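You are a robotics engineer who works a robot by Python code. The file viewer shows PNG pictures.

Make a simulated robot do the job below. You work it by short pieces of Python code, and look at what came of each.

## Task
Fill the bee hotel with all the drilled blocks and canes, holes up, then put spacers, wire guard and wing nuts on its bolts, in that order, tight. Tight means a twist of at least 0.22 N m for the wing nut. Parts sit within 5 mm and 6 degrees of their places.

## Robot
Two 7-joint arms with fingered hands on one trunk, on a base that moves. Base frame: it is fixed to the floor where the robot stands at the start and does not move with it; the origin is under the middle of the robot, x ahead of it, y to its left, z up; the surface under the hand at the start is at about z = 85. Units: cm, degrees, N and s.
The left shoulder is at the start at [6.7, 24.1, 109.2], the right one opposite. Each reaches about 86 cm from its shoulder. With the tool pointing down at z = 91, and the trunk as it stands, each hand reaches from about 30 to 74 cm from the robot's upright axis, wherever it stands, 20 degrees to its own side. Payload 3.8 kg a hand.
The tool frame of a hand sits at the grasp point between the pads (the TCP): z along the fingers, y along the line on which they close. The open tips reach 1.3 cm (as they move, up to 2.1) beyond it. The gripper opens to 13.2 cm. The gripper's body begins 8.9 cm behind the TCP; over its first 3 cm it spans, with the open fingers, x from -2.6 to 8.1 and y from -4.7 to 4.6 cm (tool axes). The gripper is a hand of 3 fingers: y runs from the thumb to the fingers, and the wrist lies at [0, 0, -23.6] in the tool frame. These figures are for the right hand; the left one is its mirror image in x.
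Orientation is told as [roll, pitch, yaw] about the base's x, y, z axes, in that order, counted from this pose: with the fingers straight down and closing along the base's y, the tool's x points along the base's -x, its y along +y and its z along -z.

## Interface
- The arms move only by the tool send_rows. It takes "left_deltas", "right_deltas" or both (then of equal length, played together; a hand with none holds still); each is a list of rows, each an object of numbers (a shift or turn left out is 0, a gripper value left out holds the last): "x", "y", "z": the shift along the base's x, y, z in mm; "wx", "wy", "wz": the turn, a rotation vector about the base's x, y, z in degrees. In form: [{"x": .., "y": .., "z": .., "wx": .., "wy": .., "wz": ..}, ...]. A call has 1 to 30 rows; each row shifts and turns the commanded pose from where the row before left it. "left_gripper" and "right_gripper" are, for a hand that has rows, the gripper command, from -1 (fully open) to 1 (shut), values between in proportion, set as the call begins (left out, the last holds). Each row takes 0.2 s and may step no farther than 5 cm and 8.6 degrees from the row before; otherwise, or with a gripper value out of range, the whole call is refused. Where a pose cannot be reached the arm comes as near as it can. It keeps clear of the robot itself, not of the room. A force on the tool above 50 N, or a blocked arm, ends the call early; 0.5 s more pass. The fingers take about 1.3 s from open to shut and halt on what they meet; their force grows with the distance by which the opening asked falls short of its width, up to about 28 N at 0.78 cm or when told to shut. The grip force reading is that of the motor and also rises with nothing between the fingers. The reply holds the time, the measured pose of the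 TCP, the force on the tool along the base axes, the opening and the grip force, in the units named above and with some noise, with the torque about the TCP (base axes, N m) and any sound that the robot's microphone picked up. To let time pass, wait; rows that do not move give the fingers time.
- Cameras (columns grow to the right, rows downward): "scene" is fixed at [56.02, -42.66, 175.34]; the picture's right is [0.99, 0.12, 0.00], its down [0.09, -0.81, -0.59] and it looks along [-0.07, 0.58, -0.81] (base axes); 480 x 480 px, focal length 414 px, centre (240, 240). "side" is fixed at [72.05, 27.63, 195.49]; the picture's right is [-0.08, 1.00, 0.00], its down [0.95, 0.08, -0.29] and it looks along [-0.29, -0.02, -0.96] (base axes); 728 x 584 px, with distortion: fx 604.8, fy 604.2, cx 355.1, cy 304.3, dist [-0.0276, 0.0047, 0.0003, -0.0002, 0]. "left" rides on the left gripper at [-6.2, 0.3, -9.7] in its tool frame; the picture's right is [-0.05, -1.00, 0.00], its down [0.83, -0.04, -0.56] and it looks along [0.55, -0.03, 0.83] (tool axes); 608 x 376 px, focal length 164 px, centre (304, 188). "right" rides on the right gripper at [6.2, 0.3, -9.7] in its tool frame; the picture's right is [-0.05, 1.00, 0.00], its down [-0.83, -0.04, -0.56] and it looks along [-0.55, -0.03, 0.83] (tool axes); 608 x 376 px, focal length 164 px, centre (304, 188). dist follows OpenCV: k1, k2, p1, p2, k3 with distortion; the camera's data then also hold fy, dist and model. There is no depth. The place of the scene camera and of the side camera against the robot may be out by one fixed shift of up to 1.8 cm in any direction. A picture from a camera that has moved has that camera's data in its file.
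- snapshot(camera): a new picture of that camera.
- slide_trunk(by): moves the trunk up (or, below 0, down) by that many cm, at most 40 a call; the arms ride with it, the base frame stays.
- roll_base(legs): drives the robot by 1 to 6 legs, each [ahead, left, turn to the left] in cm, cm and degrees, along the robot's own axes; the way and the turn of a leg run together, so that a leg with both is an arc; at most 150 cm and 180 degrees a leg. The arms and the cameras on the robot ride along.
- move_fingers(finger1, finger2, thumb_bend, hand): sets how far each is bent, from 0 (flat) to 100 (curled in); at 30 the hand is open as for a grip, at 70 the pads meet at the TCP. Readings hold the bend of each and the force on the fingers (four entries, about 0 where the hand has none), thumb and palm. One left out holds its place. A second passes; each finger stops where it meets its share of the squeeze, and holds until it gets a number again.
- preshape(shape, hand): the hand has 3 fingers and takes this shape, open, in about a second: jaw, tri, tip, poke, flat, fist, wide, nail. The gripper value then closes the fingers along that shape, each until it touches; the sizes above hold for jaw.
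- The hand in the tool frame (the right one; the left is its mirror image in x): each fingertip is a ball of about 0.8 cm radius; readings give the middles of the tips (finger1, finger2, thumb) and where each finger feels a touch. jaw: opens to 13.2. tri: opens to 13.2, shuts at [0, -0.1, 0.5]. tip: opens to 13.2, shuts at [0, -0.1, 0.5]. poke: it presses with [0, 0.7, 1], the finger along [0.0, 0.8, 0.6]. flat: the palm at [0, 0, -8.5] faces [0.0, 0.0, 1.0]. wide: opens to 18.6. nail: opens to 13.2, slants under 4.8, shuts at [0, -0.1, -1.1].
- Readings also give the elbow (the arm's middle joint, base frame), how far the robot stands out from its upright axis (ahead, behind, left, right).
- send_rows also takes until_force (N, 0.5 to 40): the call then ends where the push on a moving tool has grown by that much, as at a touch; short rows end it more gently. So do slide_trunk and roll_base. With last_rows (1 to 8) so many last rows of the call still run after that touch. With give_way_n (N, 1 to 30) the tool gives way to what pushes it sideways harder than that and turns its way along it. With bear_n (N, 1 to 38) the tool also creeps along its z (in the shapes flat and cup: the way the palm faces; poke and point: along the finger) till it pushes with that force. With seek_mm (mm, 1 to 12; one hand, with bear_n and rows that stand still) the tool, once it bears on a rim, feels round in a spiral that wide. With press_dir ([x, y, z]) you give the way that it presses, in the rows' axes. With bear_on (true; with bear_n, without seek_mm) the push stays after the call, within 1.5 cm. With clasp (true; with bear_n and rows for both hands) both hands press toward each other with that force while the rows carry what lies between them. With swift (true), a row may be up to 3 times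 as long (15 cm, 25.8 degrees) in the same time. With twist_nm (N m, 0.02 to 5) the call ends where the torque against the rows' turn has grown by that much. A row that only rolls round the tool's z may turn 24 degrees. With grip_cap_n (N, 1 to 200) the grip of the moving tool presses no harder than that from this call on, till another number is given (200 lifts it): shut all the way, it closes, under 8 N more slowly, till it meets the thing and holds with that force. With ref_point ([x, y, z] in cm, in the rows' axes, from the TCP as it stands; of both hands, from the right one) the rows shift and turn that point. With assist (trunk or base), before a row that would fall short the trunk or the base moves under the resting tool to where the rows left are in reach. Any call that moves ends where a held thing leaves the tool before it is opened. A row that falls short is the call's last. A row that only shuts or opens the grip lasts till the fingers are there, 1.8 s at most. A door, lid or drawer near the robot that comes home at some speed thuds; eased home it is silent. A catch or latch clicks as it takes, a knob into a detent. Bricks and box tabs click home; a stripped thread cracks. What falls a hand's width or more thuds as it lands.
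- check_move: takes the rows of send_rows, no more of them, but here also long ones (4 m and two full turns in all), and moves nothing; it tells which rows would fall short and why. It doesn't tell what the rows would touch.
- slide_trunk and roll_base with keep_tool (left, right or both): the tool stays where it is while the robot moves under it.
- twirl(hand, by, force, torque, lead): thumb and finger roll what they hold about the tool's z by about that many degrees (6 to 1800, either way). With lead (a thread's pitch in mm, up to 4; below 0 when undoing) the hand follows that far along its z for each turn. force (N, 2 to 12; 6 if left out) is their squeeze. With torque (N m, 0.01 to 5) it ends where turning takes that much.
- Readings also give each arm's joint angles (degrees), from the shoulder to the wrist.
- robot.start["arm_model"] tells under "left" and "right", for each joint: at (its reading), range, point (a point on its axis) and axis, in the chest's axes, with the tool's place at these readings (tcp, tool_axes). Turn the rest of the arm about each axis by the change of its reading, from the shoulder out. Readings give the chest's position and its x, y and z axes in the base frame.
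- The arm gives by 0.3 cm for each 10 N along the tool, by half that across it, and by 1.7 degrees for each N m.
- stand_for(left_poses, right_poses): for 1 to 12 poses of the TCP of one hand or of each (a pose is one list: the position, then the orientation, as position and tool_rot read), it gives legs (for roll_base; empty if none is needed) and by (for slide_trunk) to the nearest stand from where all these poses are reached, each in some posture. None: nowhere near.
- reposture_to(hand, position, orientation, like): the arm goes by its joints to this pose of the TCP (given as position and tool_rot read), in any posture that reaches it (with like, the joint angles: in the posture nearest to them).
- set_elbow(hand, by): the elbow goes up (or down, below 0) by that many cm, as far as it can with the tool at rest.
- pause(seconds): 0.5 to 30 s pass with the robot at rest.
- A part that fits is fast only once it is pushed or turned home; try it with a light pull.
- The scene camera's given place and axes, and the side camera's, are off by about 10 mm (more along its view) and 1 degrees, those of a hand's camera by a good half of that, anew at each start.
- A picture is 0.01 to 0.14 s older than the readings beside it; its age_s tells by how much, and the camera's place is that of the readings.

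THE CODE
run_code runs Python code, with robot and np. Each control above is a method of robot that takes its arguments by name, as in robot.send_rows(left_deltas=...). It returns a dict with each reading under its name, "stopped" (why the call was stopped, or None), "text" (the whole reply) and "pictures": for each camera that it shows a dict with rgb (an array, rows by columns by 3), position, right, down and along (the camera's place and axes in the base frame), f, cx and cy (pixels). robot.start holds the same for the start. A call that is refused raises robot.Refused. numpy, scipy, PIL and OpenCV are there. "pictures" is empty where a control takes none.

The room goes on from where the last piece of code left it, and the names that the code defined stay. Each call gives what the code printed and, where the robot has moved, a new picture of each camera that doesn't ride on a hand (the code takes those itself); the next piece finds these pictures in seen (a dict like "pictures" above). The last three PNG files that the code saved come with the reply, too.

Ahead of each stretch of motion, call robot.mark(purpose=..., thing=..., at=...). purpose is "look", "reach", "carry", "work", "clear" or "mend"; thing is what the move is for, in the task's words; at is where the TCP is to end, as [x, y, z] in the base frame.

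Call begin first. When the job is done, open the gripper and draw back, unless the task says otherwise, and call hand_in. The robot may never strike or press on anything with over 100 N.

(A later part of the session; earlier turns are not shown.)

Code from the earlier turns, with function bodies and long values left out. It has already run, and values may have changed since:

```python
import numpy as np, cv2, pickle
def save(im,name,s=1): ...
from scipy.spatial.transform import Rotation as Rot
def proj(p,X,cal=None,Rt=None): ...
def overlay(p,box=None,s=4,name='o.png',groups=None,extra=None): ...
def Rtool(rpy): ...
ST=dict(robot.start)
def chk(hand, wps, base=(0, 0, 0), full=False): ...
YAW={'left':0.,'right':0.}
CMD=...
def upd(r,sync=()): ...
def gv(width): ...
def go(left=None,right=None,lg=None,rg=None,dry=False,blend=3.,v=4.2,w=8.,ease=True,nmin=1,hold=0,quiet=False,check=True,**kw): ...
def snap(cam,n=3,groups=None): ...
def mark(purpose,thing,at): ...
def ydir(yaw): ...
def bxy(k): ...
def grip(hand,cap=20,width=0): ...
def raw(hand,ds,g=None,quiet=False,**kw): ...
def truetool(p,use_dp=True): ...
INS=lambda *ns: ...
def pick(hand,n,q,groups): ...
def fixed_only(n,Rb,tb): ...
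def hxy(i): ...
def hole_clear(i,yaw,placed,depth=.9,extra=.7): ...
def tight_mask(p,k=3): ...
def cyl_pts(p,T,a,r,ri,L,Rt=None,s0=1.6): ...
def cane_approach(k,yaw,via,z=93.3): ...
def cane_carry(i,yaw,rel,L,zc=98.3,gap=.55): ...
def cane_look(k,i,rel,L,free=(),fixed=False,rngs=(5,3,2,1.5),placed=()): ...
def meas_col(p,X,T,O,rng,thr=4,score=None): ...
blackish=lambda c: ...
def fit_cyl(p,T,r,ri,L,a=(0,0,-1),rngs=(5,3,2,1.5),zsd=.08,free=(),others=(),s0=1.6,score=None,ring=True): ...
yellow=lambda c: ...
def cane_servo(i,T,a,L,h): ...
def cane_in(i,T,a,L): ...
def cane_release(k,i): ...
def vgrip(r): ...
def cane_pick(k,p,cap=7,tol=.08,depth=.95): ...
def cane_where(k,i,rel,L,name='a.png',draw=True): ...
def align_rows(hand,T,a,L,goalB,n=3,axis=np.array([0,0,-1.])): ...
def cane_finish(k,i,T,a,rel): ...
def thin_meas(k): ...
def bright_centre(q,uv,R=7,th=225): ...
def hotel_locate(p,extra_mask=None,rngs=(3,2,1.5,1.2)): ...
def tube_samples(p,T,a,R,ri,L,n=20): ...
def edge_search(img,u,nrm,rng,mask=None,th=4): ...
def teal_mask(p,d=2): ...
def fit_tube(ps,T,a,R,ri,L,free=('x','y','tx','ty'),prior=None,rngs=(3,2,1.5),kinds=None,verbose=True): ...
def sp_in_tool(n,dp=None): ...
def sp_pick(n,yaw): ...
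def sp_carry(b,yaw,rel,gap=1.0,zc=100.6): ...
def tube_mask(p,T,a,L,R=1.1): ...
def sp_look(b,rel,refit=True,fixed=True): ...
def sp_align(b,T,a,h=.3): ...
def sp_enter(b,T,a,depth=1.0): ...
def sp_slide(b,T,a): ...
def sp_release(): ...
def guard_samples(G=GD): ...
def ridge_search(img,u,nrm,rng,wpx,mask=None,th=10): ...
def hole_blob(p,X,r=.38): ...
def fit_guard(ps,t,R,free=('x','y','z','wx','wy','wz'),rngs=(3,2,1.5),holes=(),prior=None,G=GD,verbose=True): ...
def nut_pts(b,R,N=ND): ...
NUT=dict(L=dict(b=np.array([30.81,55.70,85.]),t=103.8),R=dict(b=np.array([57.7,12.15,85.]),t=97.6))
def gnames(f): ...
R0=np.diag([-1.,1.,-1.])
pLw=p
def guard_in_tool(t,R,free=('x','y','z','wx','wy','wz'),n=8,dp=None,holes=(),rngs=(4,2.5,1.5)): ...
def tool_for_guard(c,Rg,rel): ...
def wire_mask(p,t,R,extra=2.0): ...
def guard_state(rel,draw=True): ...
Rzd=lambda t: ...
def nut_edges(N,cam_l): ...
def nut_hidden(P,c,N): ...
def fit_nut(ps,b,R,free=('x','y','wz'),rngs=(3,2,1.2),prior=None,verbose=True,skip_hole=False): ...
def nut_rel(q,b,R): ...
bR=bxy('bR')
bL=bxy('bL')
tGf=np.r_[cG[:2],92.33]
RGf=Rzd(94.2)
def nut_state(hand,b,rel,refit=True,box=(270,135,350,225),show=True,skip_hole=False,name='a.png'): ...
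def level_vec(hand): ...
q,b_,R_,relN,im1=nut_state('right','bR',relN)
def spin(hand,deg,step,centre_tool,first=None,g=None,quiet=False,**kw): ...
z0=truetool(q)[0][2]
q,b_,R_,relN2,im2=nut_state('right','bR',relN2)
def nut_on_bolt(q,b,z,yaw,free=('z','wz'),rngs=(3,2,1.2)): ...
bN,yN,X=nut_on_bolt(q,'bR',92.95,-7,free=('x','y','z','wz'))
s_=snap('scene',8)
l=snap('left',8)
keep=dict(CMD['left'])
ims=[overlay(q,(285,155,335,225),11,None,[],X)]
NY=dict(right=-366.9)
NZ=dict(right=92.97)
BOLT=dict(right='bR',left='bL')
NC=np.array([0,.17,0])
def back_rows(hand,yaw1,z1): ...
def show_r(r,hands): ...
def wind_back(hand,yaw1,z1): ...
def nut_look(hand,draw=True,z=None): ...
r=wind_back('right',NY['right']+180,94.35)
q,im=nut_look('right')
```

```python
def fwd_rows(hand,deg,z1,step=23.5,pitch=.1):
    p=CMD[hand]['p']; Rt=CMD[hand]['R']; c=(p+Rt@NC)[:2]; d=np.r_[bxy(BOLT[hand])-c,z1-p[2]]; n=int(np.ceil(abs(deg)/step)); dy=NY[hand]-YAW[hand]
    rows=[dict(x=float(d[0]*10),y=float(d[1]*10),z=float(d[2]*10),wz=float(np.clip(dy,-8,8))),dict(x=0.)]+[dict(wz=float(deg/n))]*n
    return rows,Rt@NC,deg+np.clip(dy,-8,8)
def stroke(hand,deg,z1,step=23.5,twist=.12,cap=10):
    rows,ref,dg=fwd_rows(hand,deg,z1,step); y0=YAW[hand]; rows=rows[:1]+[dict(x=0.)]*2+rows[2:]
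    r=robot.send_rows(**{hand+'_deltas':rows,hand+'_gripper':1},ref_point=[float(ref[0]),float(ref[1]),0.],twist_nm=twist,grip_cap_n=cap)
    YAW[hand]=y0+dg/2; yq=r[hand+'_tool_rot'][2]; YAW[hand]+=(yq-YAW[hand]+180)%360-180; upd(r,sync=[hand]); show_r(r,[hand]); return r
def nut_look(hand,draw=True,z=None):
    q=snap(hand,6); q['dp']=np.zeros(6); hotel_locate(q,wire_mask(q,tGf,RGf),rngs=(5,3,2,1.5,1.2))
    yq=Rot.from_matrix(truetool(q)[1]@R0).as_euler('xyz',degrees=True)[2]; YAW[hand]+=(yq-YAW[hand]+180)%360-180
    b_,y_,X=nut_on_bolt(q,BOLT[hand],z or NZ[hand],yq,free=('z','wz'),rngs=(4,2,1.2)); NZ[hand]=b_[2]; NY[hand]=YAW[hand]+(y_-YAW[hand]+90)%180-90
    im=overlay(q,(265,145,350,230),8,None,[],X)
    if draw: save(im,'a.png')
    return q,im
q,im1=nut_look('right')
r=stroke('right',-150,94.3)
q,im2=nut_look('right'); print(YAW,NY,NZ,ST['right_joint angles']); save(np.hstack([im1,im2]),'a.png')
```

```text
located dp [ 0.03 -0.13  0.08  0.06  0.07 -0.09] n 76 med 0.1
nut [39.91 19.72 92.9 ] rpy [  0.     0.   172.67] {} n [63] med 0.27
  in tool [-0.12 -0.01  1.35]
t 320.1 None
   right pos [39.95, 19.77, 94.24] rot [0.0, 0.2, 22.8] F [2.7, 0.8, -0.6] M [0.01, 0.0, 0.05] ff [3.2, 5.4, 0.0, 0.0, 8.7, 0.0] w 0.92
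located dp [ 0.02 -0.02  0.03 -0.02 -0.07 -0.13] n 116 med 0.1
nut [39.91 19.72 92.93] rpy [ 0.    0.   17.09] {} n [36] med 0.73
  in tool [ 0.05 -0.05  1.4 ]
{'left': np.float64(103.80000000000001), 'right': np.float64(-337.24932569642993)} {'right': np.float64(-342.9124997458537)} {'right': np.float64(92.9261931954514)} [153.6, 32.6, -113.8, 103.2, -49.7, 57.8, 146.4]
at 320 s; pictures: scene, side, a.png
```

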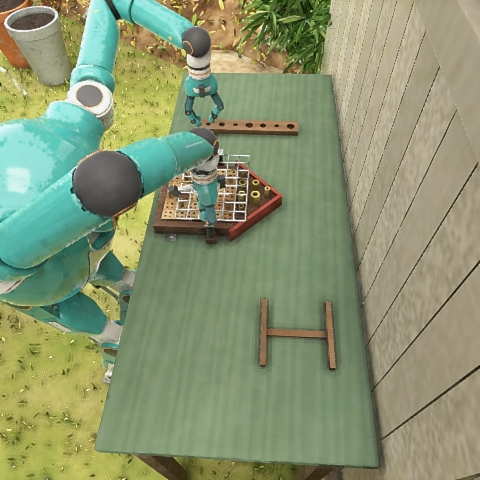

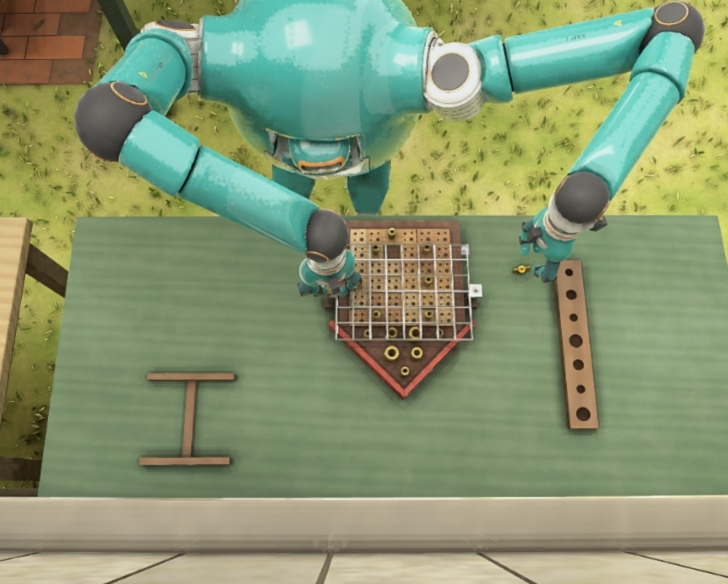

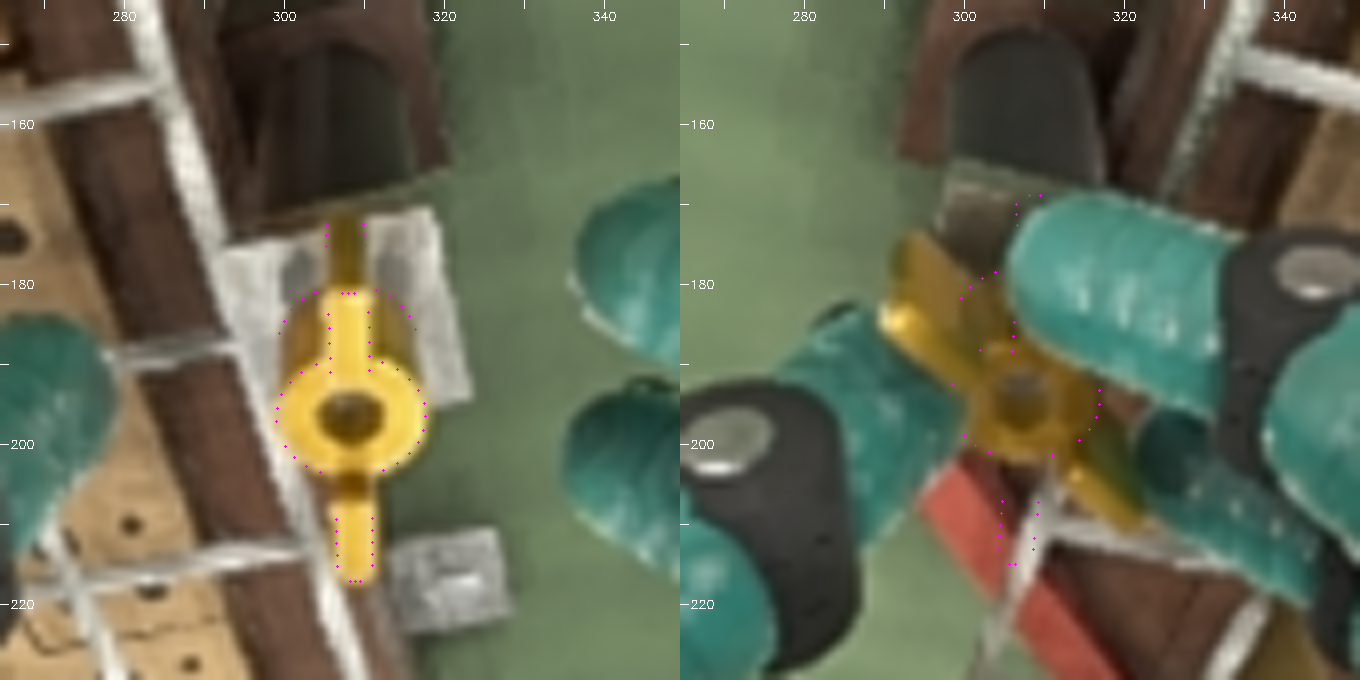

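```python
b_,y_,X=nut_on_bolt(q,'bR',92.9,66,free=('z','wz'),rngs=(3,2,1.2)); NY['right']=y_-360; NZ['right']=b_[2]; im1=overlay(q,(265,145,350,230),8,None,[],X)
assert 55<y_<80
r=wind_back('right',NY['right']+180,94.35); assert not r['stopped']
q,im2=nut_look('right'); print(YAW,NY,NZ,ST['right_joint angles']); save(np.hstack([im1,im2]),'a.png')
```

```text
nut [39.91 19.72 92.98] rpy [ 0.    0.   62.42] {} n [45] med 0.4
  in tool [ 0.05 -0.05  1.35]
t 324.6 None
   right pos [39.77, 19.96, 94.44] rot [0.1, 0.1, -117.6] F [0.5, -0.7, 0.0] M [-0.01, 0.02, -0.05] ff [0.0, 0.1, 0.0, 0.0, 0.0, 0.1] w 4.23
located dp [-0.01 -0.05  0.06 -0.02  0.08 -0.05] n 107 med 0.14
nut [39.91 19.72 92.88] rpy [   0.      0.   -119.47] {} n [67] med 0.54
  in tool [0.05 0.11 1.54]
{'left': np.float64(103.80000000000001), 'right': np.float64(-117.5803540561952)} {'right': np.float64(-119.47310365708186)} {'right': np.float64(92.88418731927719)} [129.2, 36.6, -83.7, 104.0, -73.1, 81.6, -58.9]
at 325 s; pictures: scene, side, a.png
```

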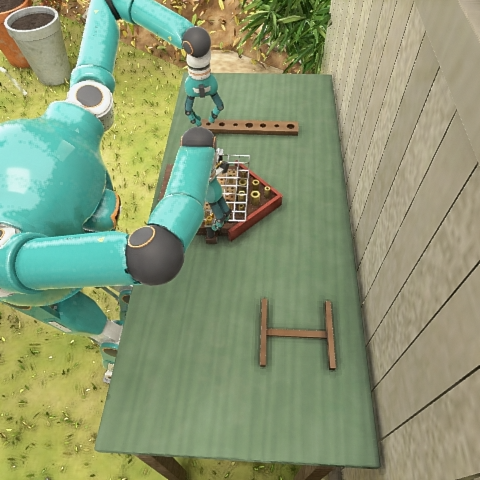

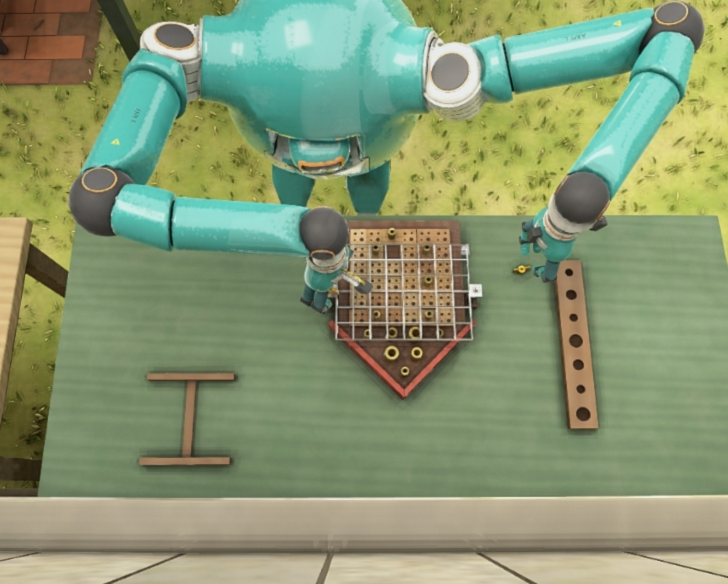

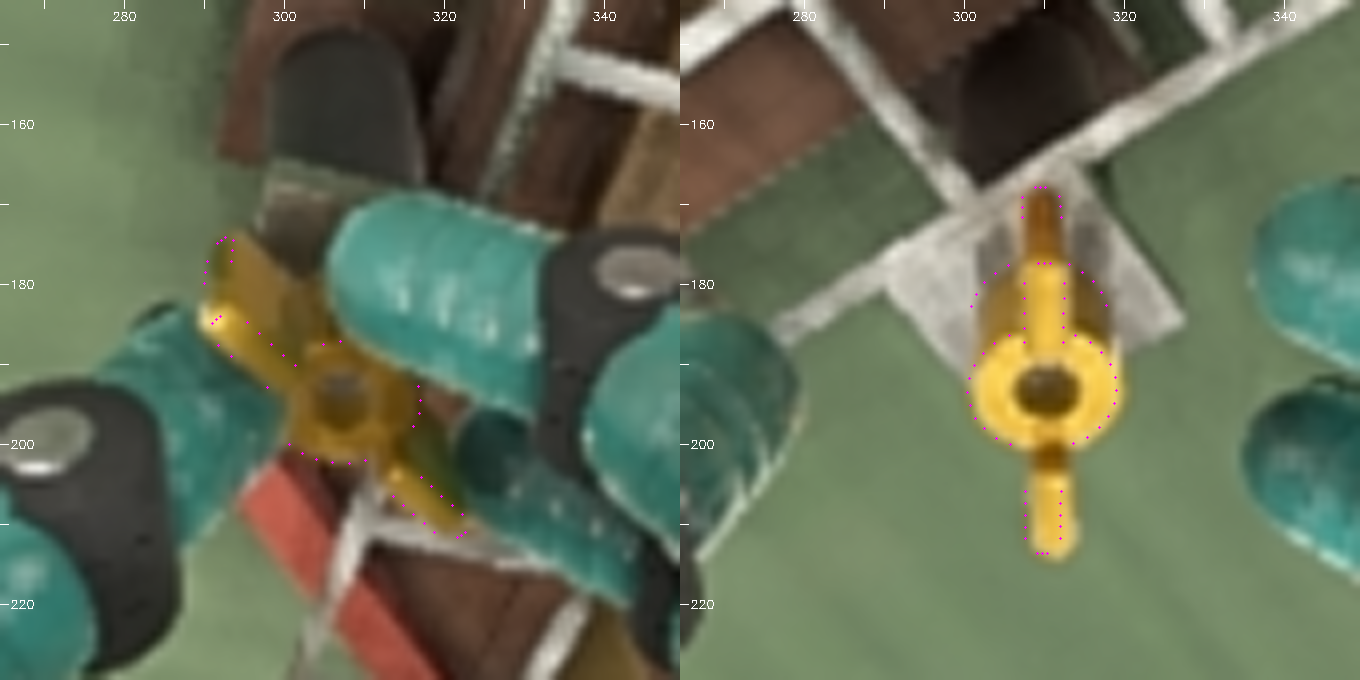

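```python
N=NUT['L']; yaw=N['t']; g=N['b'][:2]-.17*ydir(yaw); mark('reach','wing nut',[*g,86.5])
r=go(left=[[*g,92,yaw],[*g,88.6,yaw]],blend=2.5,v=2.8,grip_cap_n=8); assert not r['stopped']
q=snap('left',8); hotel_locate(q,wire_mask(q,tGf,RGf,1.5))
b_,R_,_,X=fit_nut([q],N['b'],Rzd(N['t'])); rel=nut_rel(q,b_,R_)
overlay(q,(260,135,345,215),10,'a.png',[],X[0]); print(ST['left_width'],ST['left_fingertips'])
```

```text
t 325.9 stopped None
  left pos [31.05, 55.9, 88.7] rot [0.1, -0.1, 104.9] cmd [30.99 55.74 88.6 ] F [0.9, 0.0, 0.3] M [-0.01, -0.04, 0.0] w 2.28 g 0.1 ff [0.0, 0.1, 0.0]
  * left joints allow a turn about the tool's z of: [220.0, -120.0]
located dp [ 0.14  0.04  0.07 -0.05 -0.06  0.11] n 75 med 0.1
nut [30.87 55.67 85.  ] rpy [  0.     0.   105.59] {} n [93] med 0.23
nut base in tool [-0.01  0.24  3.82] rpy [0.01 0.04 0.48]
2.28 [[-1.22, 1.87, 0.51], [1.22, 1.93, 0.46], [0.02, -2.01, 0.39]]
at 326 s; pictures: scene, side, a.png
```

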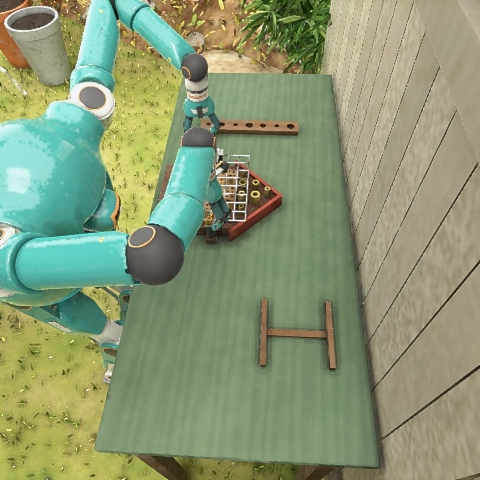

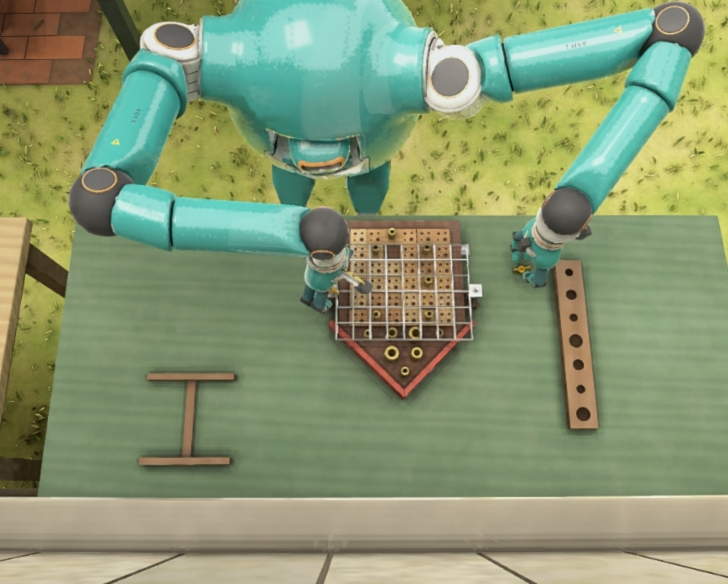

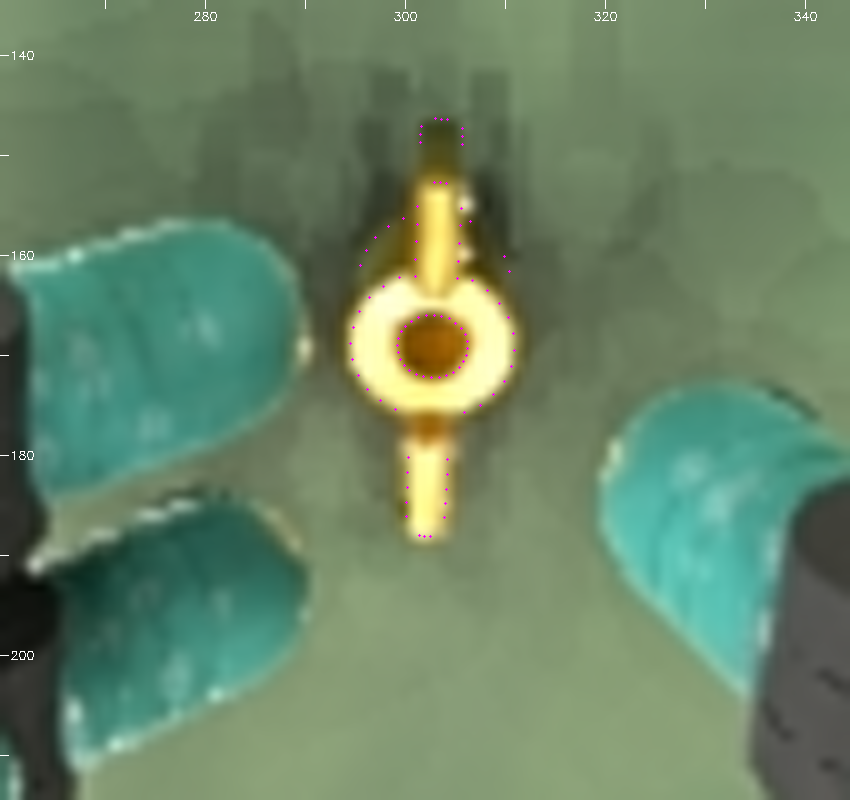

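```python
tt,Rt=truetool(q); d=Rt@(rel[0]-[0.03,.2,1.47]); print(d)
r=raw('left',[[d[0]*.6,d[1]*.6,-.35],[d[0]*.4,d[1]*.4,-.45]]+[[0,0,(d[2]+.8+.4)/3]]*3+[[0,0,-.25],[0,0,-.15]],until_force=2.5)
q=snap('left',8); hotel_locate(q,wire_mask(q,tGf,RGf,1.5)); b_,R_,_,X=fit_nut([q],b_,R_); rel=nut_rel(q,b_,R_); im1=overlay(q,(260,145,345,225),9,None,[],X[0])
assert abs(rel[0][0])<.25 and abs(rel[0][1]-.2)<.3 and rel[0][2]<1.62
r=grip('left',8); print(ST['left_finger forces'],ST.get('left_touch'),ST['left_force'])
q2=snap('left',8); q2['dp']=np.zeros(6); hotel_locate(q2,wire_mask(q2,tGf,RGf,1.5)); b_,R_,_,X=fit_nut([q2],b_,R_,free=('x','y','wx','wy','wz')); relL=nut_rel(q2,b_,R_)
save(np.hstack([im1,overlay(q2,(260,145,345,225),9,None,[],X[0])]),'a.png')
for y0 in (150,170,180,190,200):
    print(y0,chk('left',[[31,55.7,96,105],[*bL,96.5,y0],[*bL,95.2,y0]]))
for y1 in (-60,-100,-120,-140):
    print(y1,chk('left',[[31,55.7,96,105],[*bL,96.5,180],[*bL,95.2,180],[*bL,94.3,y1]]))
```

```text
[-0.05  0.03 -2.35]
t 327.9 stopped stopped in row 7 (left hand): the force on the tool changed by as much as was asked; the commanded pose now lies on the row's line, as far along as the tool got
  left pos [31.06, 55.88, 86.46] rot [0.1, -0.1, 104.9] cmd [31.06 55.88 86.46] F [-0.6, 0.1, 0.1] M [-0.02, 0.05, -0.03] w 2.28 g 0.0 ff [0.1, 0.1, 0.1]
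  * left joints allow a turn about the tool's z of: [220.0, -120.0]
  * stopped in row 7 (left hand): the force on the tool changed by as much as was asked; the commanded pose now lies on the row's line, as far along as the tool got
  tips [[-1.22, 1.87, 0.51], [1.22, 1.93, 0.46], [0.02, -2.01, 0.39]] [63.0, 64.0, 63.0] [0.1, 0.1, 0.1, 0.1, 0.0, 0.1]
located dp [ 0.01  0.1   0.01 -0.01  0.07  0.11] n 72 med 0.09
nut [30.87 55.7  85.  ] rpy [  0.     0.   105.55] {} n [94] med 0.24
nut base in tool [0.05 0.2  1.44] rpy [-0.01  0.06  0.46]
t 329.1 stopped None
  left pos [31.07, 55.89, 86.49] rot [0.1, -0.1, 104.9] cmd [31.05 55.8  86.44] F [0.4, -0.2, 0.6] M [-0.01, 0.02, -0.02] w 0.56 g 7.4 ff [1.0, 1.0, 0.0]
  * left_mean force: [-0.27, 0.0, 0.62]
  * left_touch: [[-1.07, 0.43, 0.44], [1.15, 0.26, 0.47], [0.03, -0.86, 0.71]]
  * right_mean force: [0.04, -0.02, -0.1]
  * left joints allow a turn about the tool's z of: [220.0, -120.0]
  tips [[-1.23, 0.97, 0.5], [1.25, 1.03, 0.44], [-0.03, -1.24, 0.43]]
[1.0, 1.0, 0.0, 0.0, 2.6, 0.1] [[-1.07, 0.43, 0.44], [1.15, 0.26, 0.47], [0.03, -0.86, 0.71]] [0.4, -0.2, 0.6]
located dp [0.01 0.09 0.06 0.06 0.06 0.05] n 72 med 0.07
nut [30.93 55.65 85.  ] rpy [  0.1    1.99 106.32] {} n [84] med 0.34
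nut base in tool [0.11 0.15 1.52] rpy [0.16 2.11 1.28]
150 ok
170 ok
180 ok
190 ok
200 ok
-60 ok
-100 ok
-120 ok
-140 ok
at 329 s; pictures: scene, side, a.png
```

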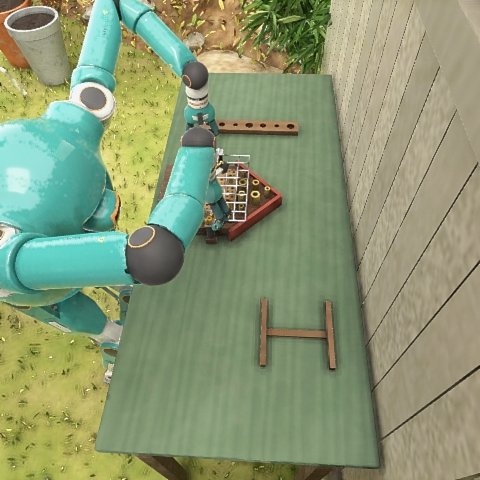

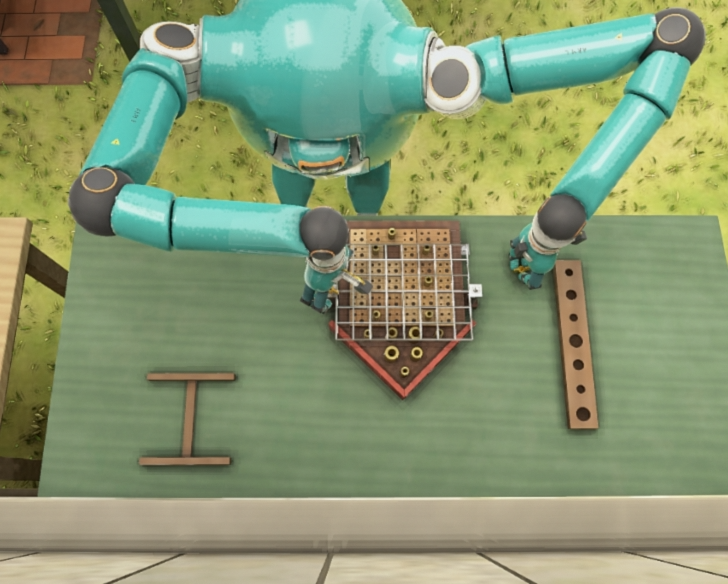

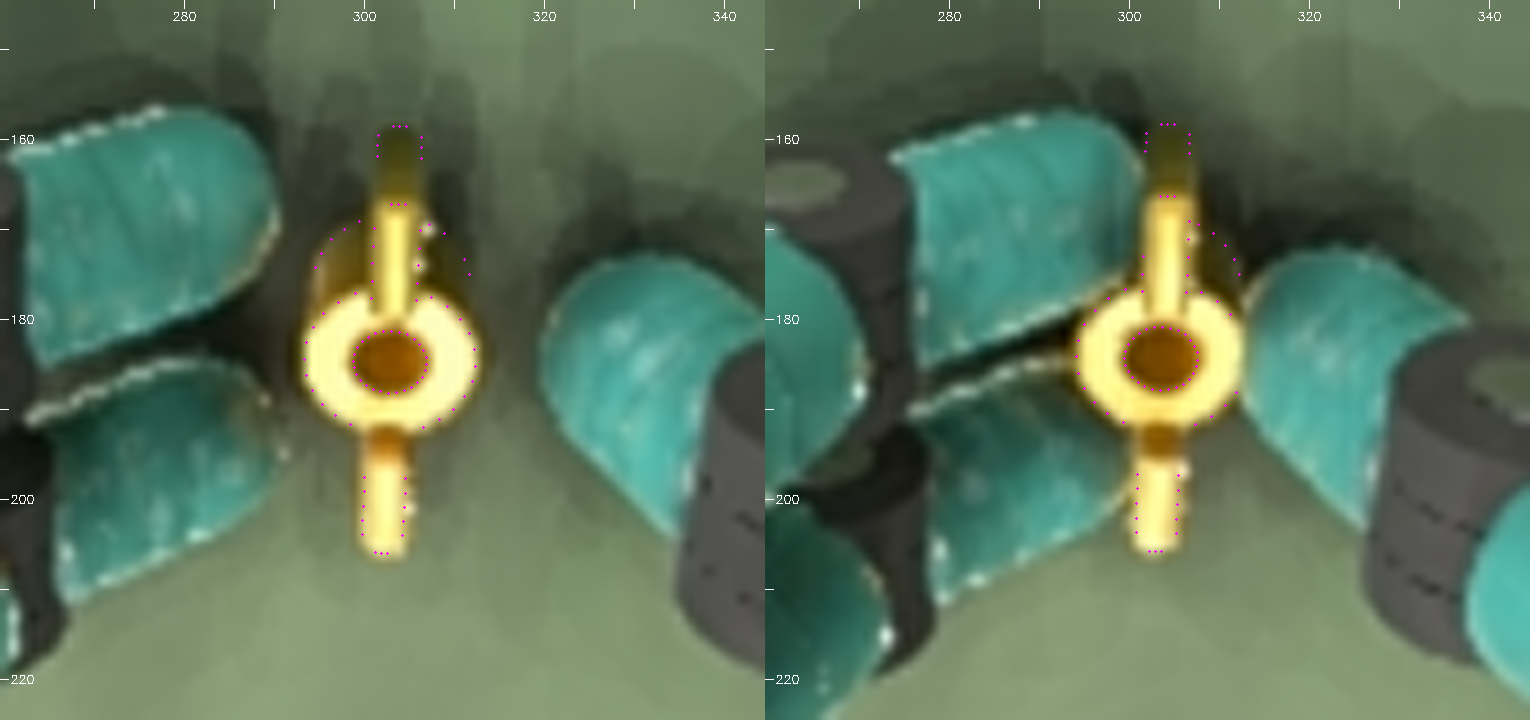

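```python
mark('carry','wing nut',[*bL,95.1])
r=raw('left',[[0,0,.05],[0,0,.15],[0,0,.4],[0,0,.8]]); ff=ST['left_finger forces']; assert not r['stopped'] and ff[0]>1.8 and ff[1]>1.8 and ff[4]>3.5
relL=(np.array([.05,.17,1.48]),R0.copy())
yaw=180; Rt=Rtool([0,0,yaw]); g=np.r_[bL,93.7+1.0]-Rt@relL[0]; p0=CMD['left']['p']
wps=[[p0[0],p0[1],94.5,118],[p0[0]+2.5,p0[1]-3.5,97.3,150],[g[0],g[1],97.3,yaw],[*g,yaw]]
t=go(left=wps,dry=True,v=3.2,blend=2); assert t.startswith('every')
r=go(left=wps,v=3.2,blend=2); assert not r['stopped']
print(ST['left_finger forces'],ST['left_fingertips'],ST['left_joint angles'])
q,b_,R_,relL,im=nut_state('left','bL',relL,box=(260,130,345,220))
```

```text
t 330.4 stopped None
  left pos [31.02, 55.77, 87.85] rot [0.1, -0.1, 104.9] cmd [31.05 55.79 87.92] F [0.6, -0.1, 0.0] M [-0.01, -0.01, 0.02] w 0.59 g 8.2 ff [3.2, 3.1, 0.1]
  * left_touch: [[-1.08, 0.44, 0.58], [1.11, 0.36, 0.43], [-0.05, -0.51, 0.41]]
  * left joints allow a turn about the tool's z of: [220.0, -120.0]
  tips [[-1.23, 0.97, 0.5], [1.25, 1.03, 0.44], [-0.01, -1.2, 0.48]] [69.0, 69.0, 68.0] [3.2, 3.1, 0.1, 0.0, 6.6, 0.1]
12 rows every row is in reach
left fingertips at the last pose, as now bent (base frame): [[36.6, 45.0, 95.6], [39.0, 45.0, 95.7], [37.8, 47.2, 95.7]]
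t 333.2 stopped None
  left pos [37.72, 45.95, 96.19] rot [0.6, 0.0, 179.8] cmd [37.92 45.87 96.18] F [-0.2, 0.0, 0.5] M [0.01, -0.03, 0.01] w 0.59 g 7.8 ff [3.3, 3.3, 0.0]
  * left_touch: [[-1.12, 0.47, 0.55], [1.16, 0.4, 0.5], [-0.02, -0.52, 0.44]]
  * left joints allow a turn about the tool's z of: [310.0, -20.0]
[3.3, 3.3, 0.0, 0.0, 6.5, 0.0] [[-1.23, 0.97, 0.5], [1.25, 1.03, 0.44], [-0.01, -1.22, 0.33]] [97.4, 101.1, -58.5, 129.0, -71.3, 90.3, 143.5]
located dp [ 0.09  0.13 -0.11  0.12 -0.06  0.01] n 95 med 0.07
nut base in tool [0.11 0.19 1.48] rpy [-1.76  2.11  0.9 ]
tool [37.68 45.8  96.24] | nut base off bolt [-0.19 -0.1 ] height 1.06 axis tilt [-2.09 -1.42]
at 333 s; pictures: scene, side, a.png
```

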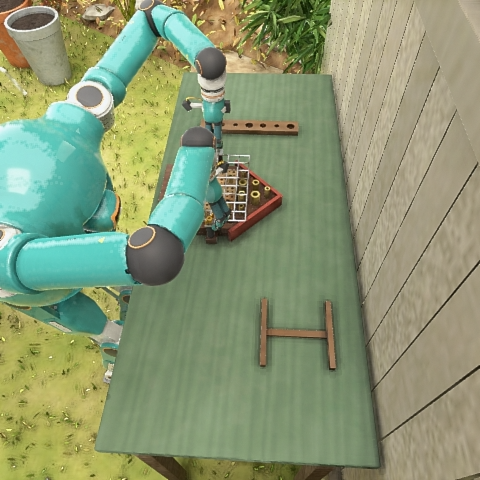

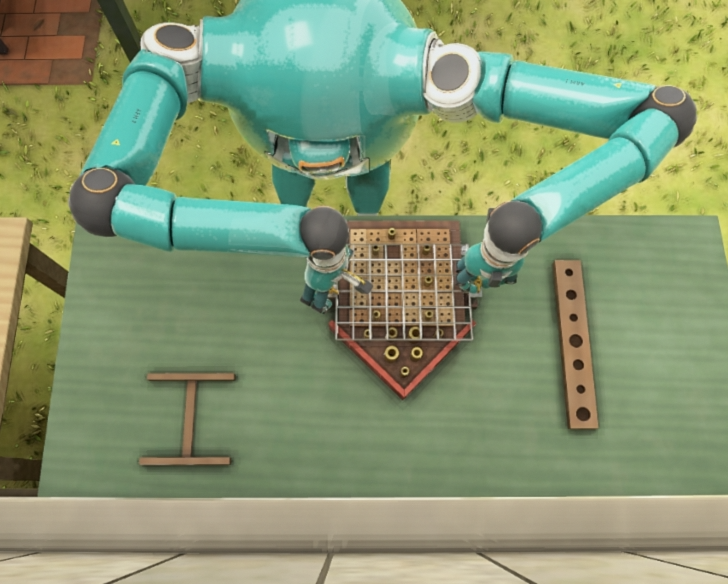

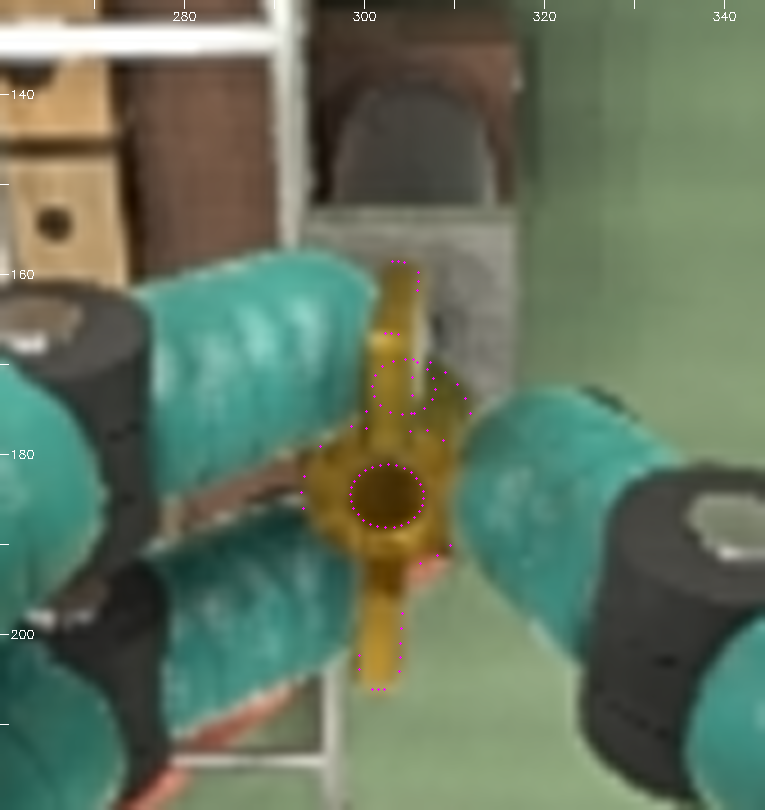

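```python
relL=(np.array([.08,.19,1.48]),relL[1]); tt,Rt=truetool(q); b_=tt+Rt@relL[0]
w=level_vec('left'); d=bL-b_[:2]; h=b_[2]-93.7; print(w,d,h)
r=raw('left',[[*(d*.6),-(h-.25)*.3,*(w*.6)],[*(d*.4),-(h-.25)*.4,*(w*.4)],[0,0,-(h-.25)*.3]],until_force=2,quiet=True); assert not r['stopped']
q,b_,R_,_,im1=nut_state('left','bL',relL,refit=False,box=(260,130,345,220))
d=bL-b_[:2]; assert np.linalg.norm(d)<.25
r=raw('left',[[*(d*.7),-.05],[*(d*.3),-.08]]+[[0,0,-.1]]*6,until_force=2)
q,b_,R_,relL2,im2=nut_state('left','bL',relL,box=(260,130,345,220)); save(np.hstack([im1,im2]),'a.png')
```

```text
[0.37 0.   0.  ] [0.22 0.1 ] 1.0583450926986018
located dp [ 0.02  0.    0.02  0.01 -0.06 -0.01] n 98 med 0.07
tool [37.91 46.04 95.37] | nut base off bolt [0.01 0.15] height 0.19 axis tilt [-2.04 -1.83]
t 336.3 stopped None
  left pos [38.08, 45.98, 94.59] rot [-0.1, -0.2, 179.7] cmd [37.9  45.89 94.64] F [-0.5, 0.9, 0.8] M [0.01, 0.02, 0.03] w 0.62 g 7.7 ff [3.6, 3.7, 0.0]
  * left_touch: [[-1.11, 0.34, 0.5], [1.2, 0.3, 0.51], [-0.03, -0.48, 0.44]]
  * left joints allow a turn about the tool's z of: [310.0, -20.0]
  tips [[-1.23, 0.97, 0.5], [1.21, 0.94, 0.49], [0.04, -1.25, 0.4]] [69.0, 69.0, 68.0] [3.6, 3.7, 0.0, 0.0, 7.3, 0.1]
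located dp [ 0.05  0.09 -0.    0.01 -0.05  0.1 ] n 100 med 0.08
nut base in tool [0.14 0.06 1.48] rpy [-5.57  1.78  0.78]
tool [37.94 45.87 94.65] | nut base off bolt [0.1 0.1] height -0.53 axis tilt [-1.72 -5.66]
at 336 s; pictures: scene, side, a.png
```

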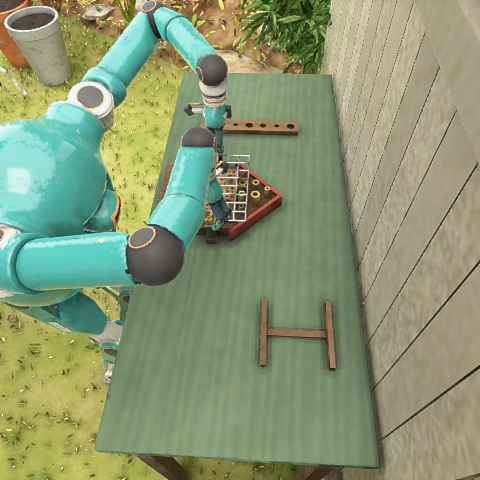

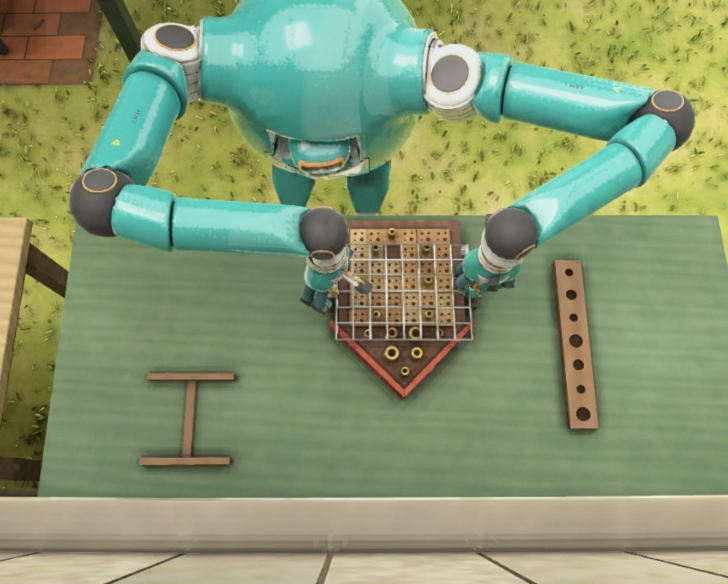

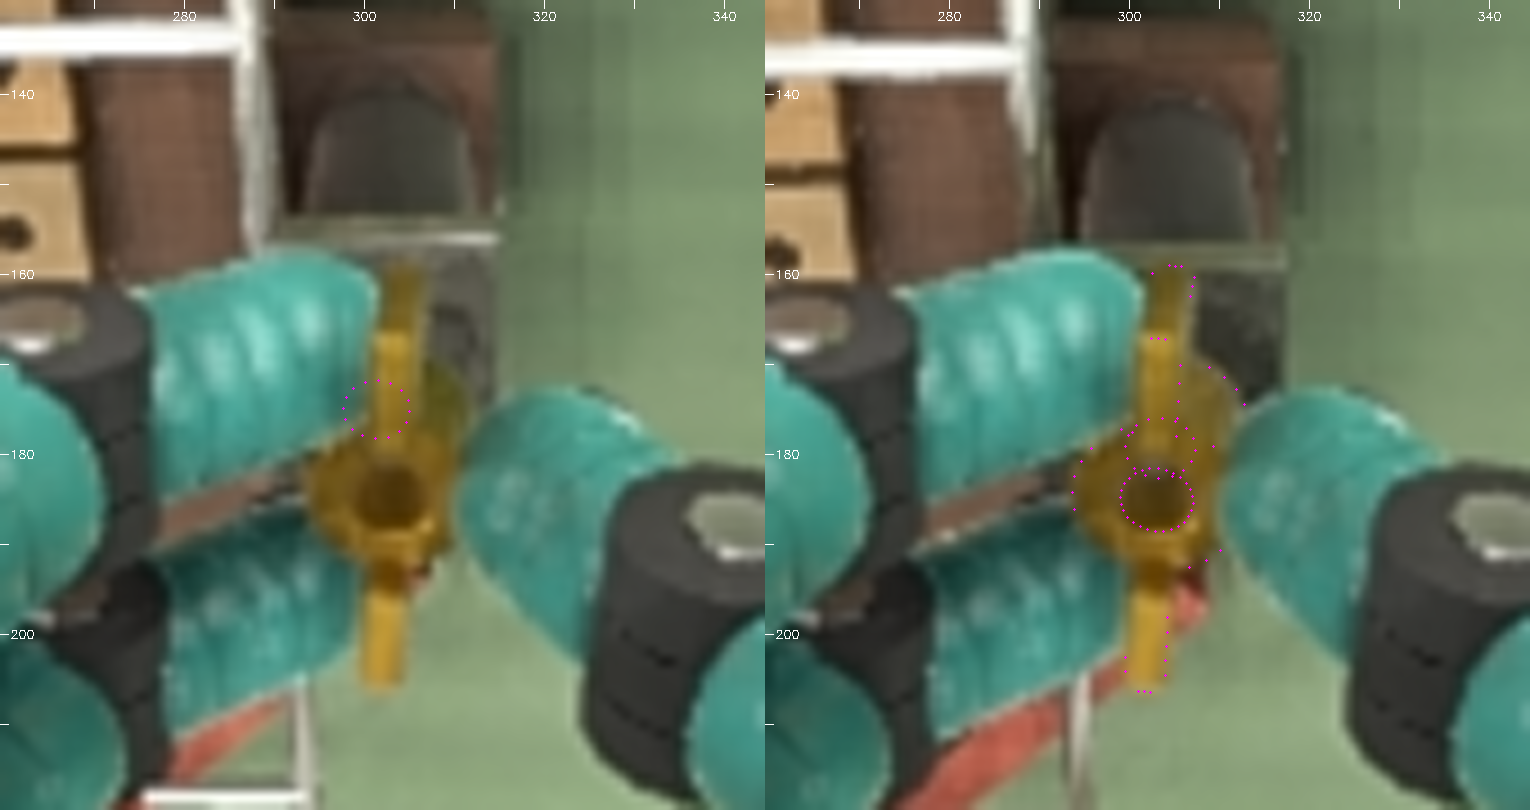

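```python
mark('work','wing nut',[*bL,94.3]); z0=truetool(q)[0][2]
r=spin('left',-236,14,np.array([.04,.17,0]),first=[0,0,0.],bear_n=2.5,twist_nm=.12); print(YAW)
NZ['left']=92.95
q,im=nut_look('left'); print('sank',z0-truetool(q)[0][2],YAW,NY,NZ,ST['left_joint angles'])
```

```text
t 340.4 None | pos [37.84, 45.71, 94.32] rot [0.1, 0.1, -56.3] F [-0.8, 2.9, 3.5] M [0.02, -0.04, 0.06] ff [4.8, 4.2, 0.0, 0.0, 6.9, 0.1] w 0.62
{'left': np.float64(-56.30000000000001), 'right': np.float64(-117.6)}
located dp [-0.07  0.12  0.03  0.05  0.14  0.6 ] n 100 med 0.12
nut [37.97 45.7  92.96] rpy [  0.     0.   -52.24] {} n [50] med 0.44
  in tool [0.07 0.18 1.33]
sank 0.36696281973115674 {'left': np.float64(-55.74873382438426), 'right': np.float64(-117.6)} {'right': np.float64(-119.47310365708186), 'left': np.float64(-52.24411819107195)} {'right': np.float64(92.88418731927719), 'left': np.float64(92.95636616844072)} [81.1, 97.6, -42.9, 129.3, -75.1, 92.3, -90.5]
at 340 s; pictures: scene, side, a.png
```

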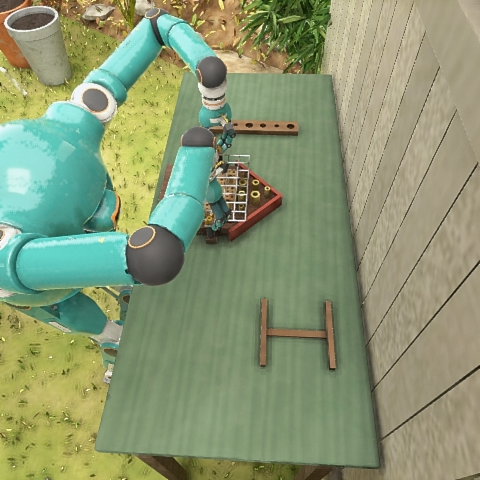

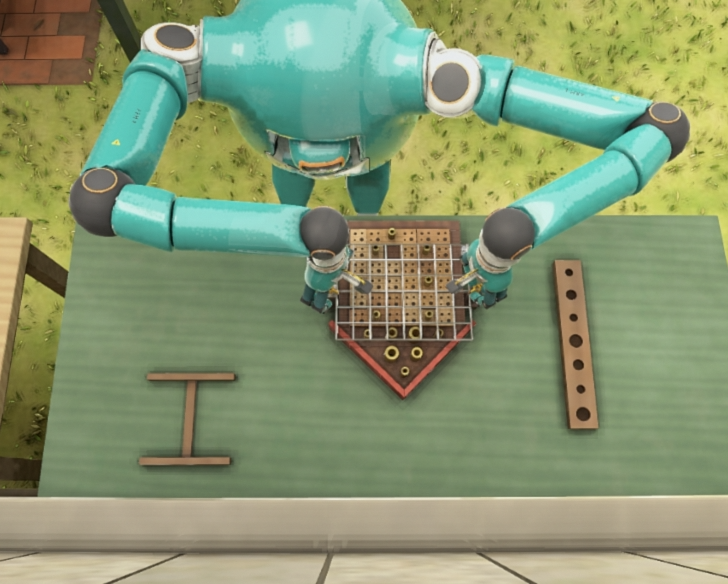

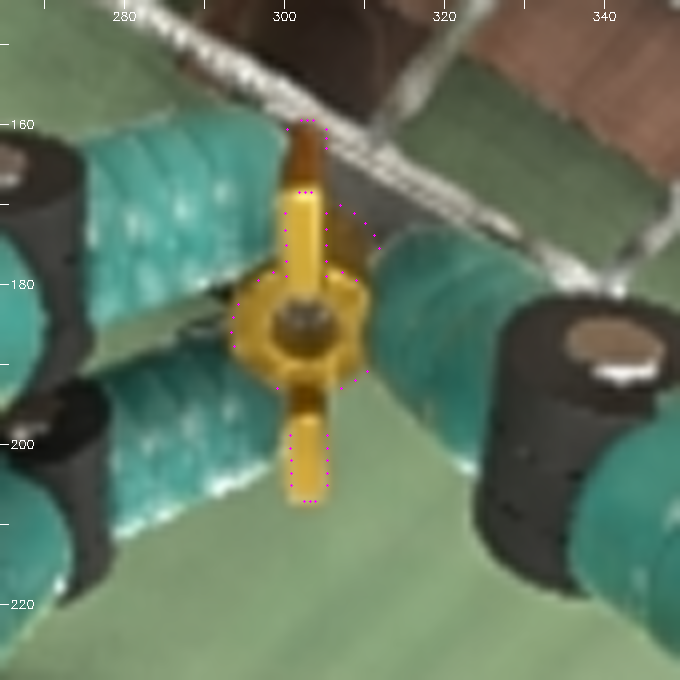

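```python
NC=np.array([0.,.08,0])
r=wind_back('left',NY['left']+180,94.35); assert not r['stopped']
ql,im1=nut_look('left'); qr,im2=nut_look('right'); print(YAW,NY,NZ,ST['left_joint angles']); save(np.hstack([im1,im2]),'a.png')
```

```text
t 344.7 None
   left pos [38.0, 45.91, 94.23] rot [-0.3, -0.2, 127.8] F [0.7, -0.2, 0.0] M [0.04, 0.01, 0.01] ff [0.1, 0.1, 0.0, 0.0, 0.0, 0.0] w 4.33
located dp [-0.03  0.12 -0.01 -0.04 -0.03 -0.18] n 90 med 0.08
nut [37.97 45.7  92.97] rpy [  0.     0.   126.41] {} n [67] med 0.37
  in tool [0.08 0.11 1.3 ]
located dp [-0.   -0.06  0.01 -0.01  0.11 -0.06] n 111 med 0.12
nut [39.91 19.72 92.91] rpy [   0.      0.   -118.87] {} n [67] med 0.42
  in tool [0.06 0.12 1.47]
{'left': np.float64(127.55897190013246), 'right': np.float64(-117.59750866727339)} {'right': np.float64(-118.87329688553822), 'left': np.float64(126.40754566000427)} {'right': np.float64(92.91437163452392), 'left': np.float64(92.96866763493074)} [83.4, 98.2, -46.1, 129.2, -75.3, 91.4, 93.1]
at 345 s; pictures: scene, side, a.png
```

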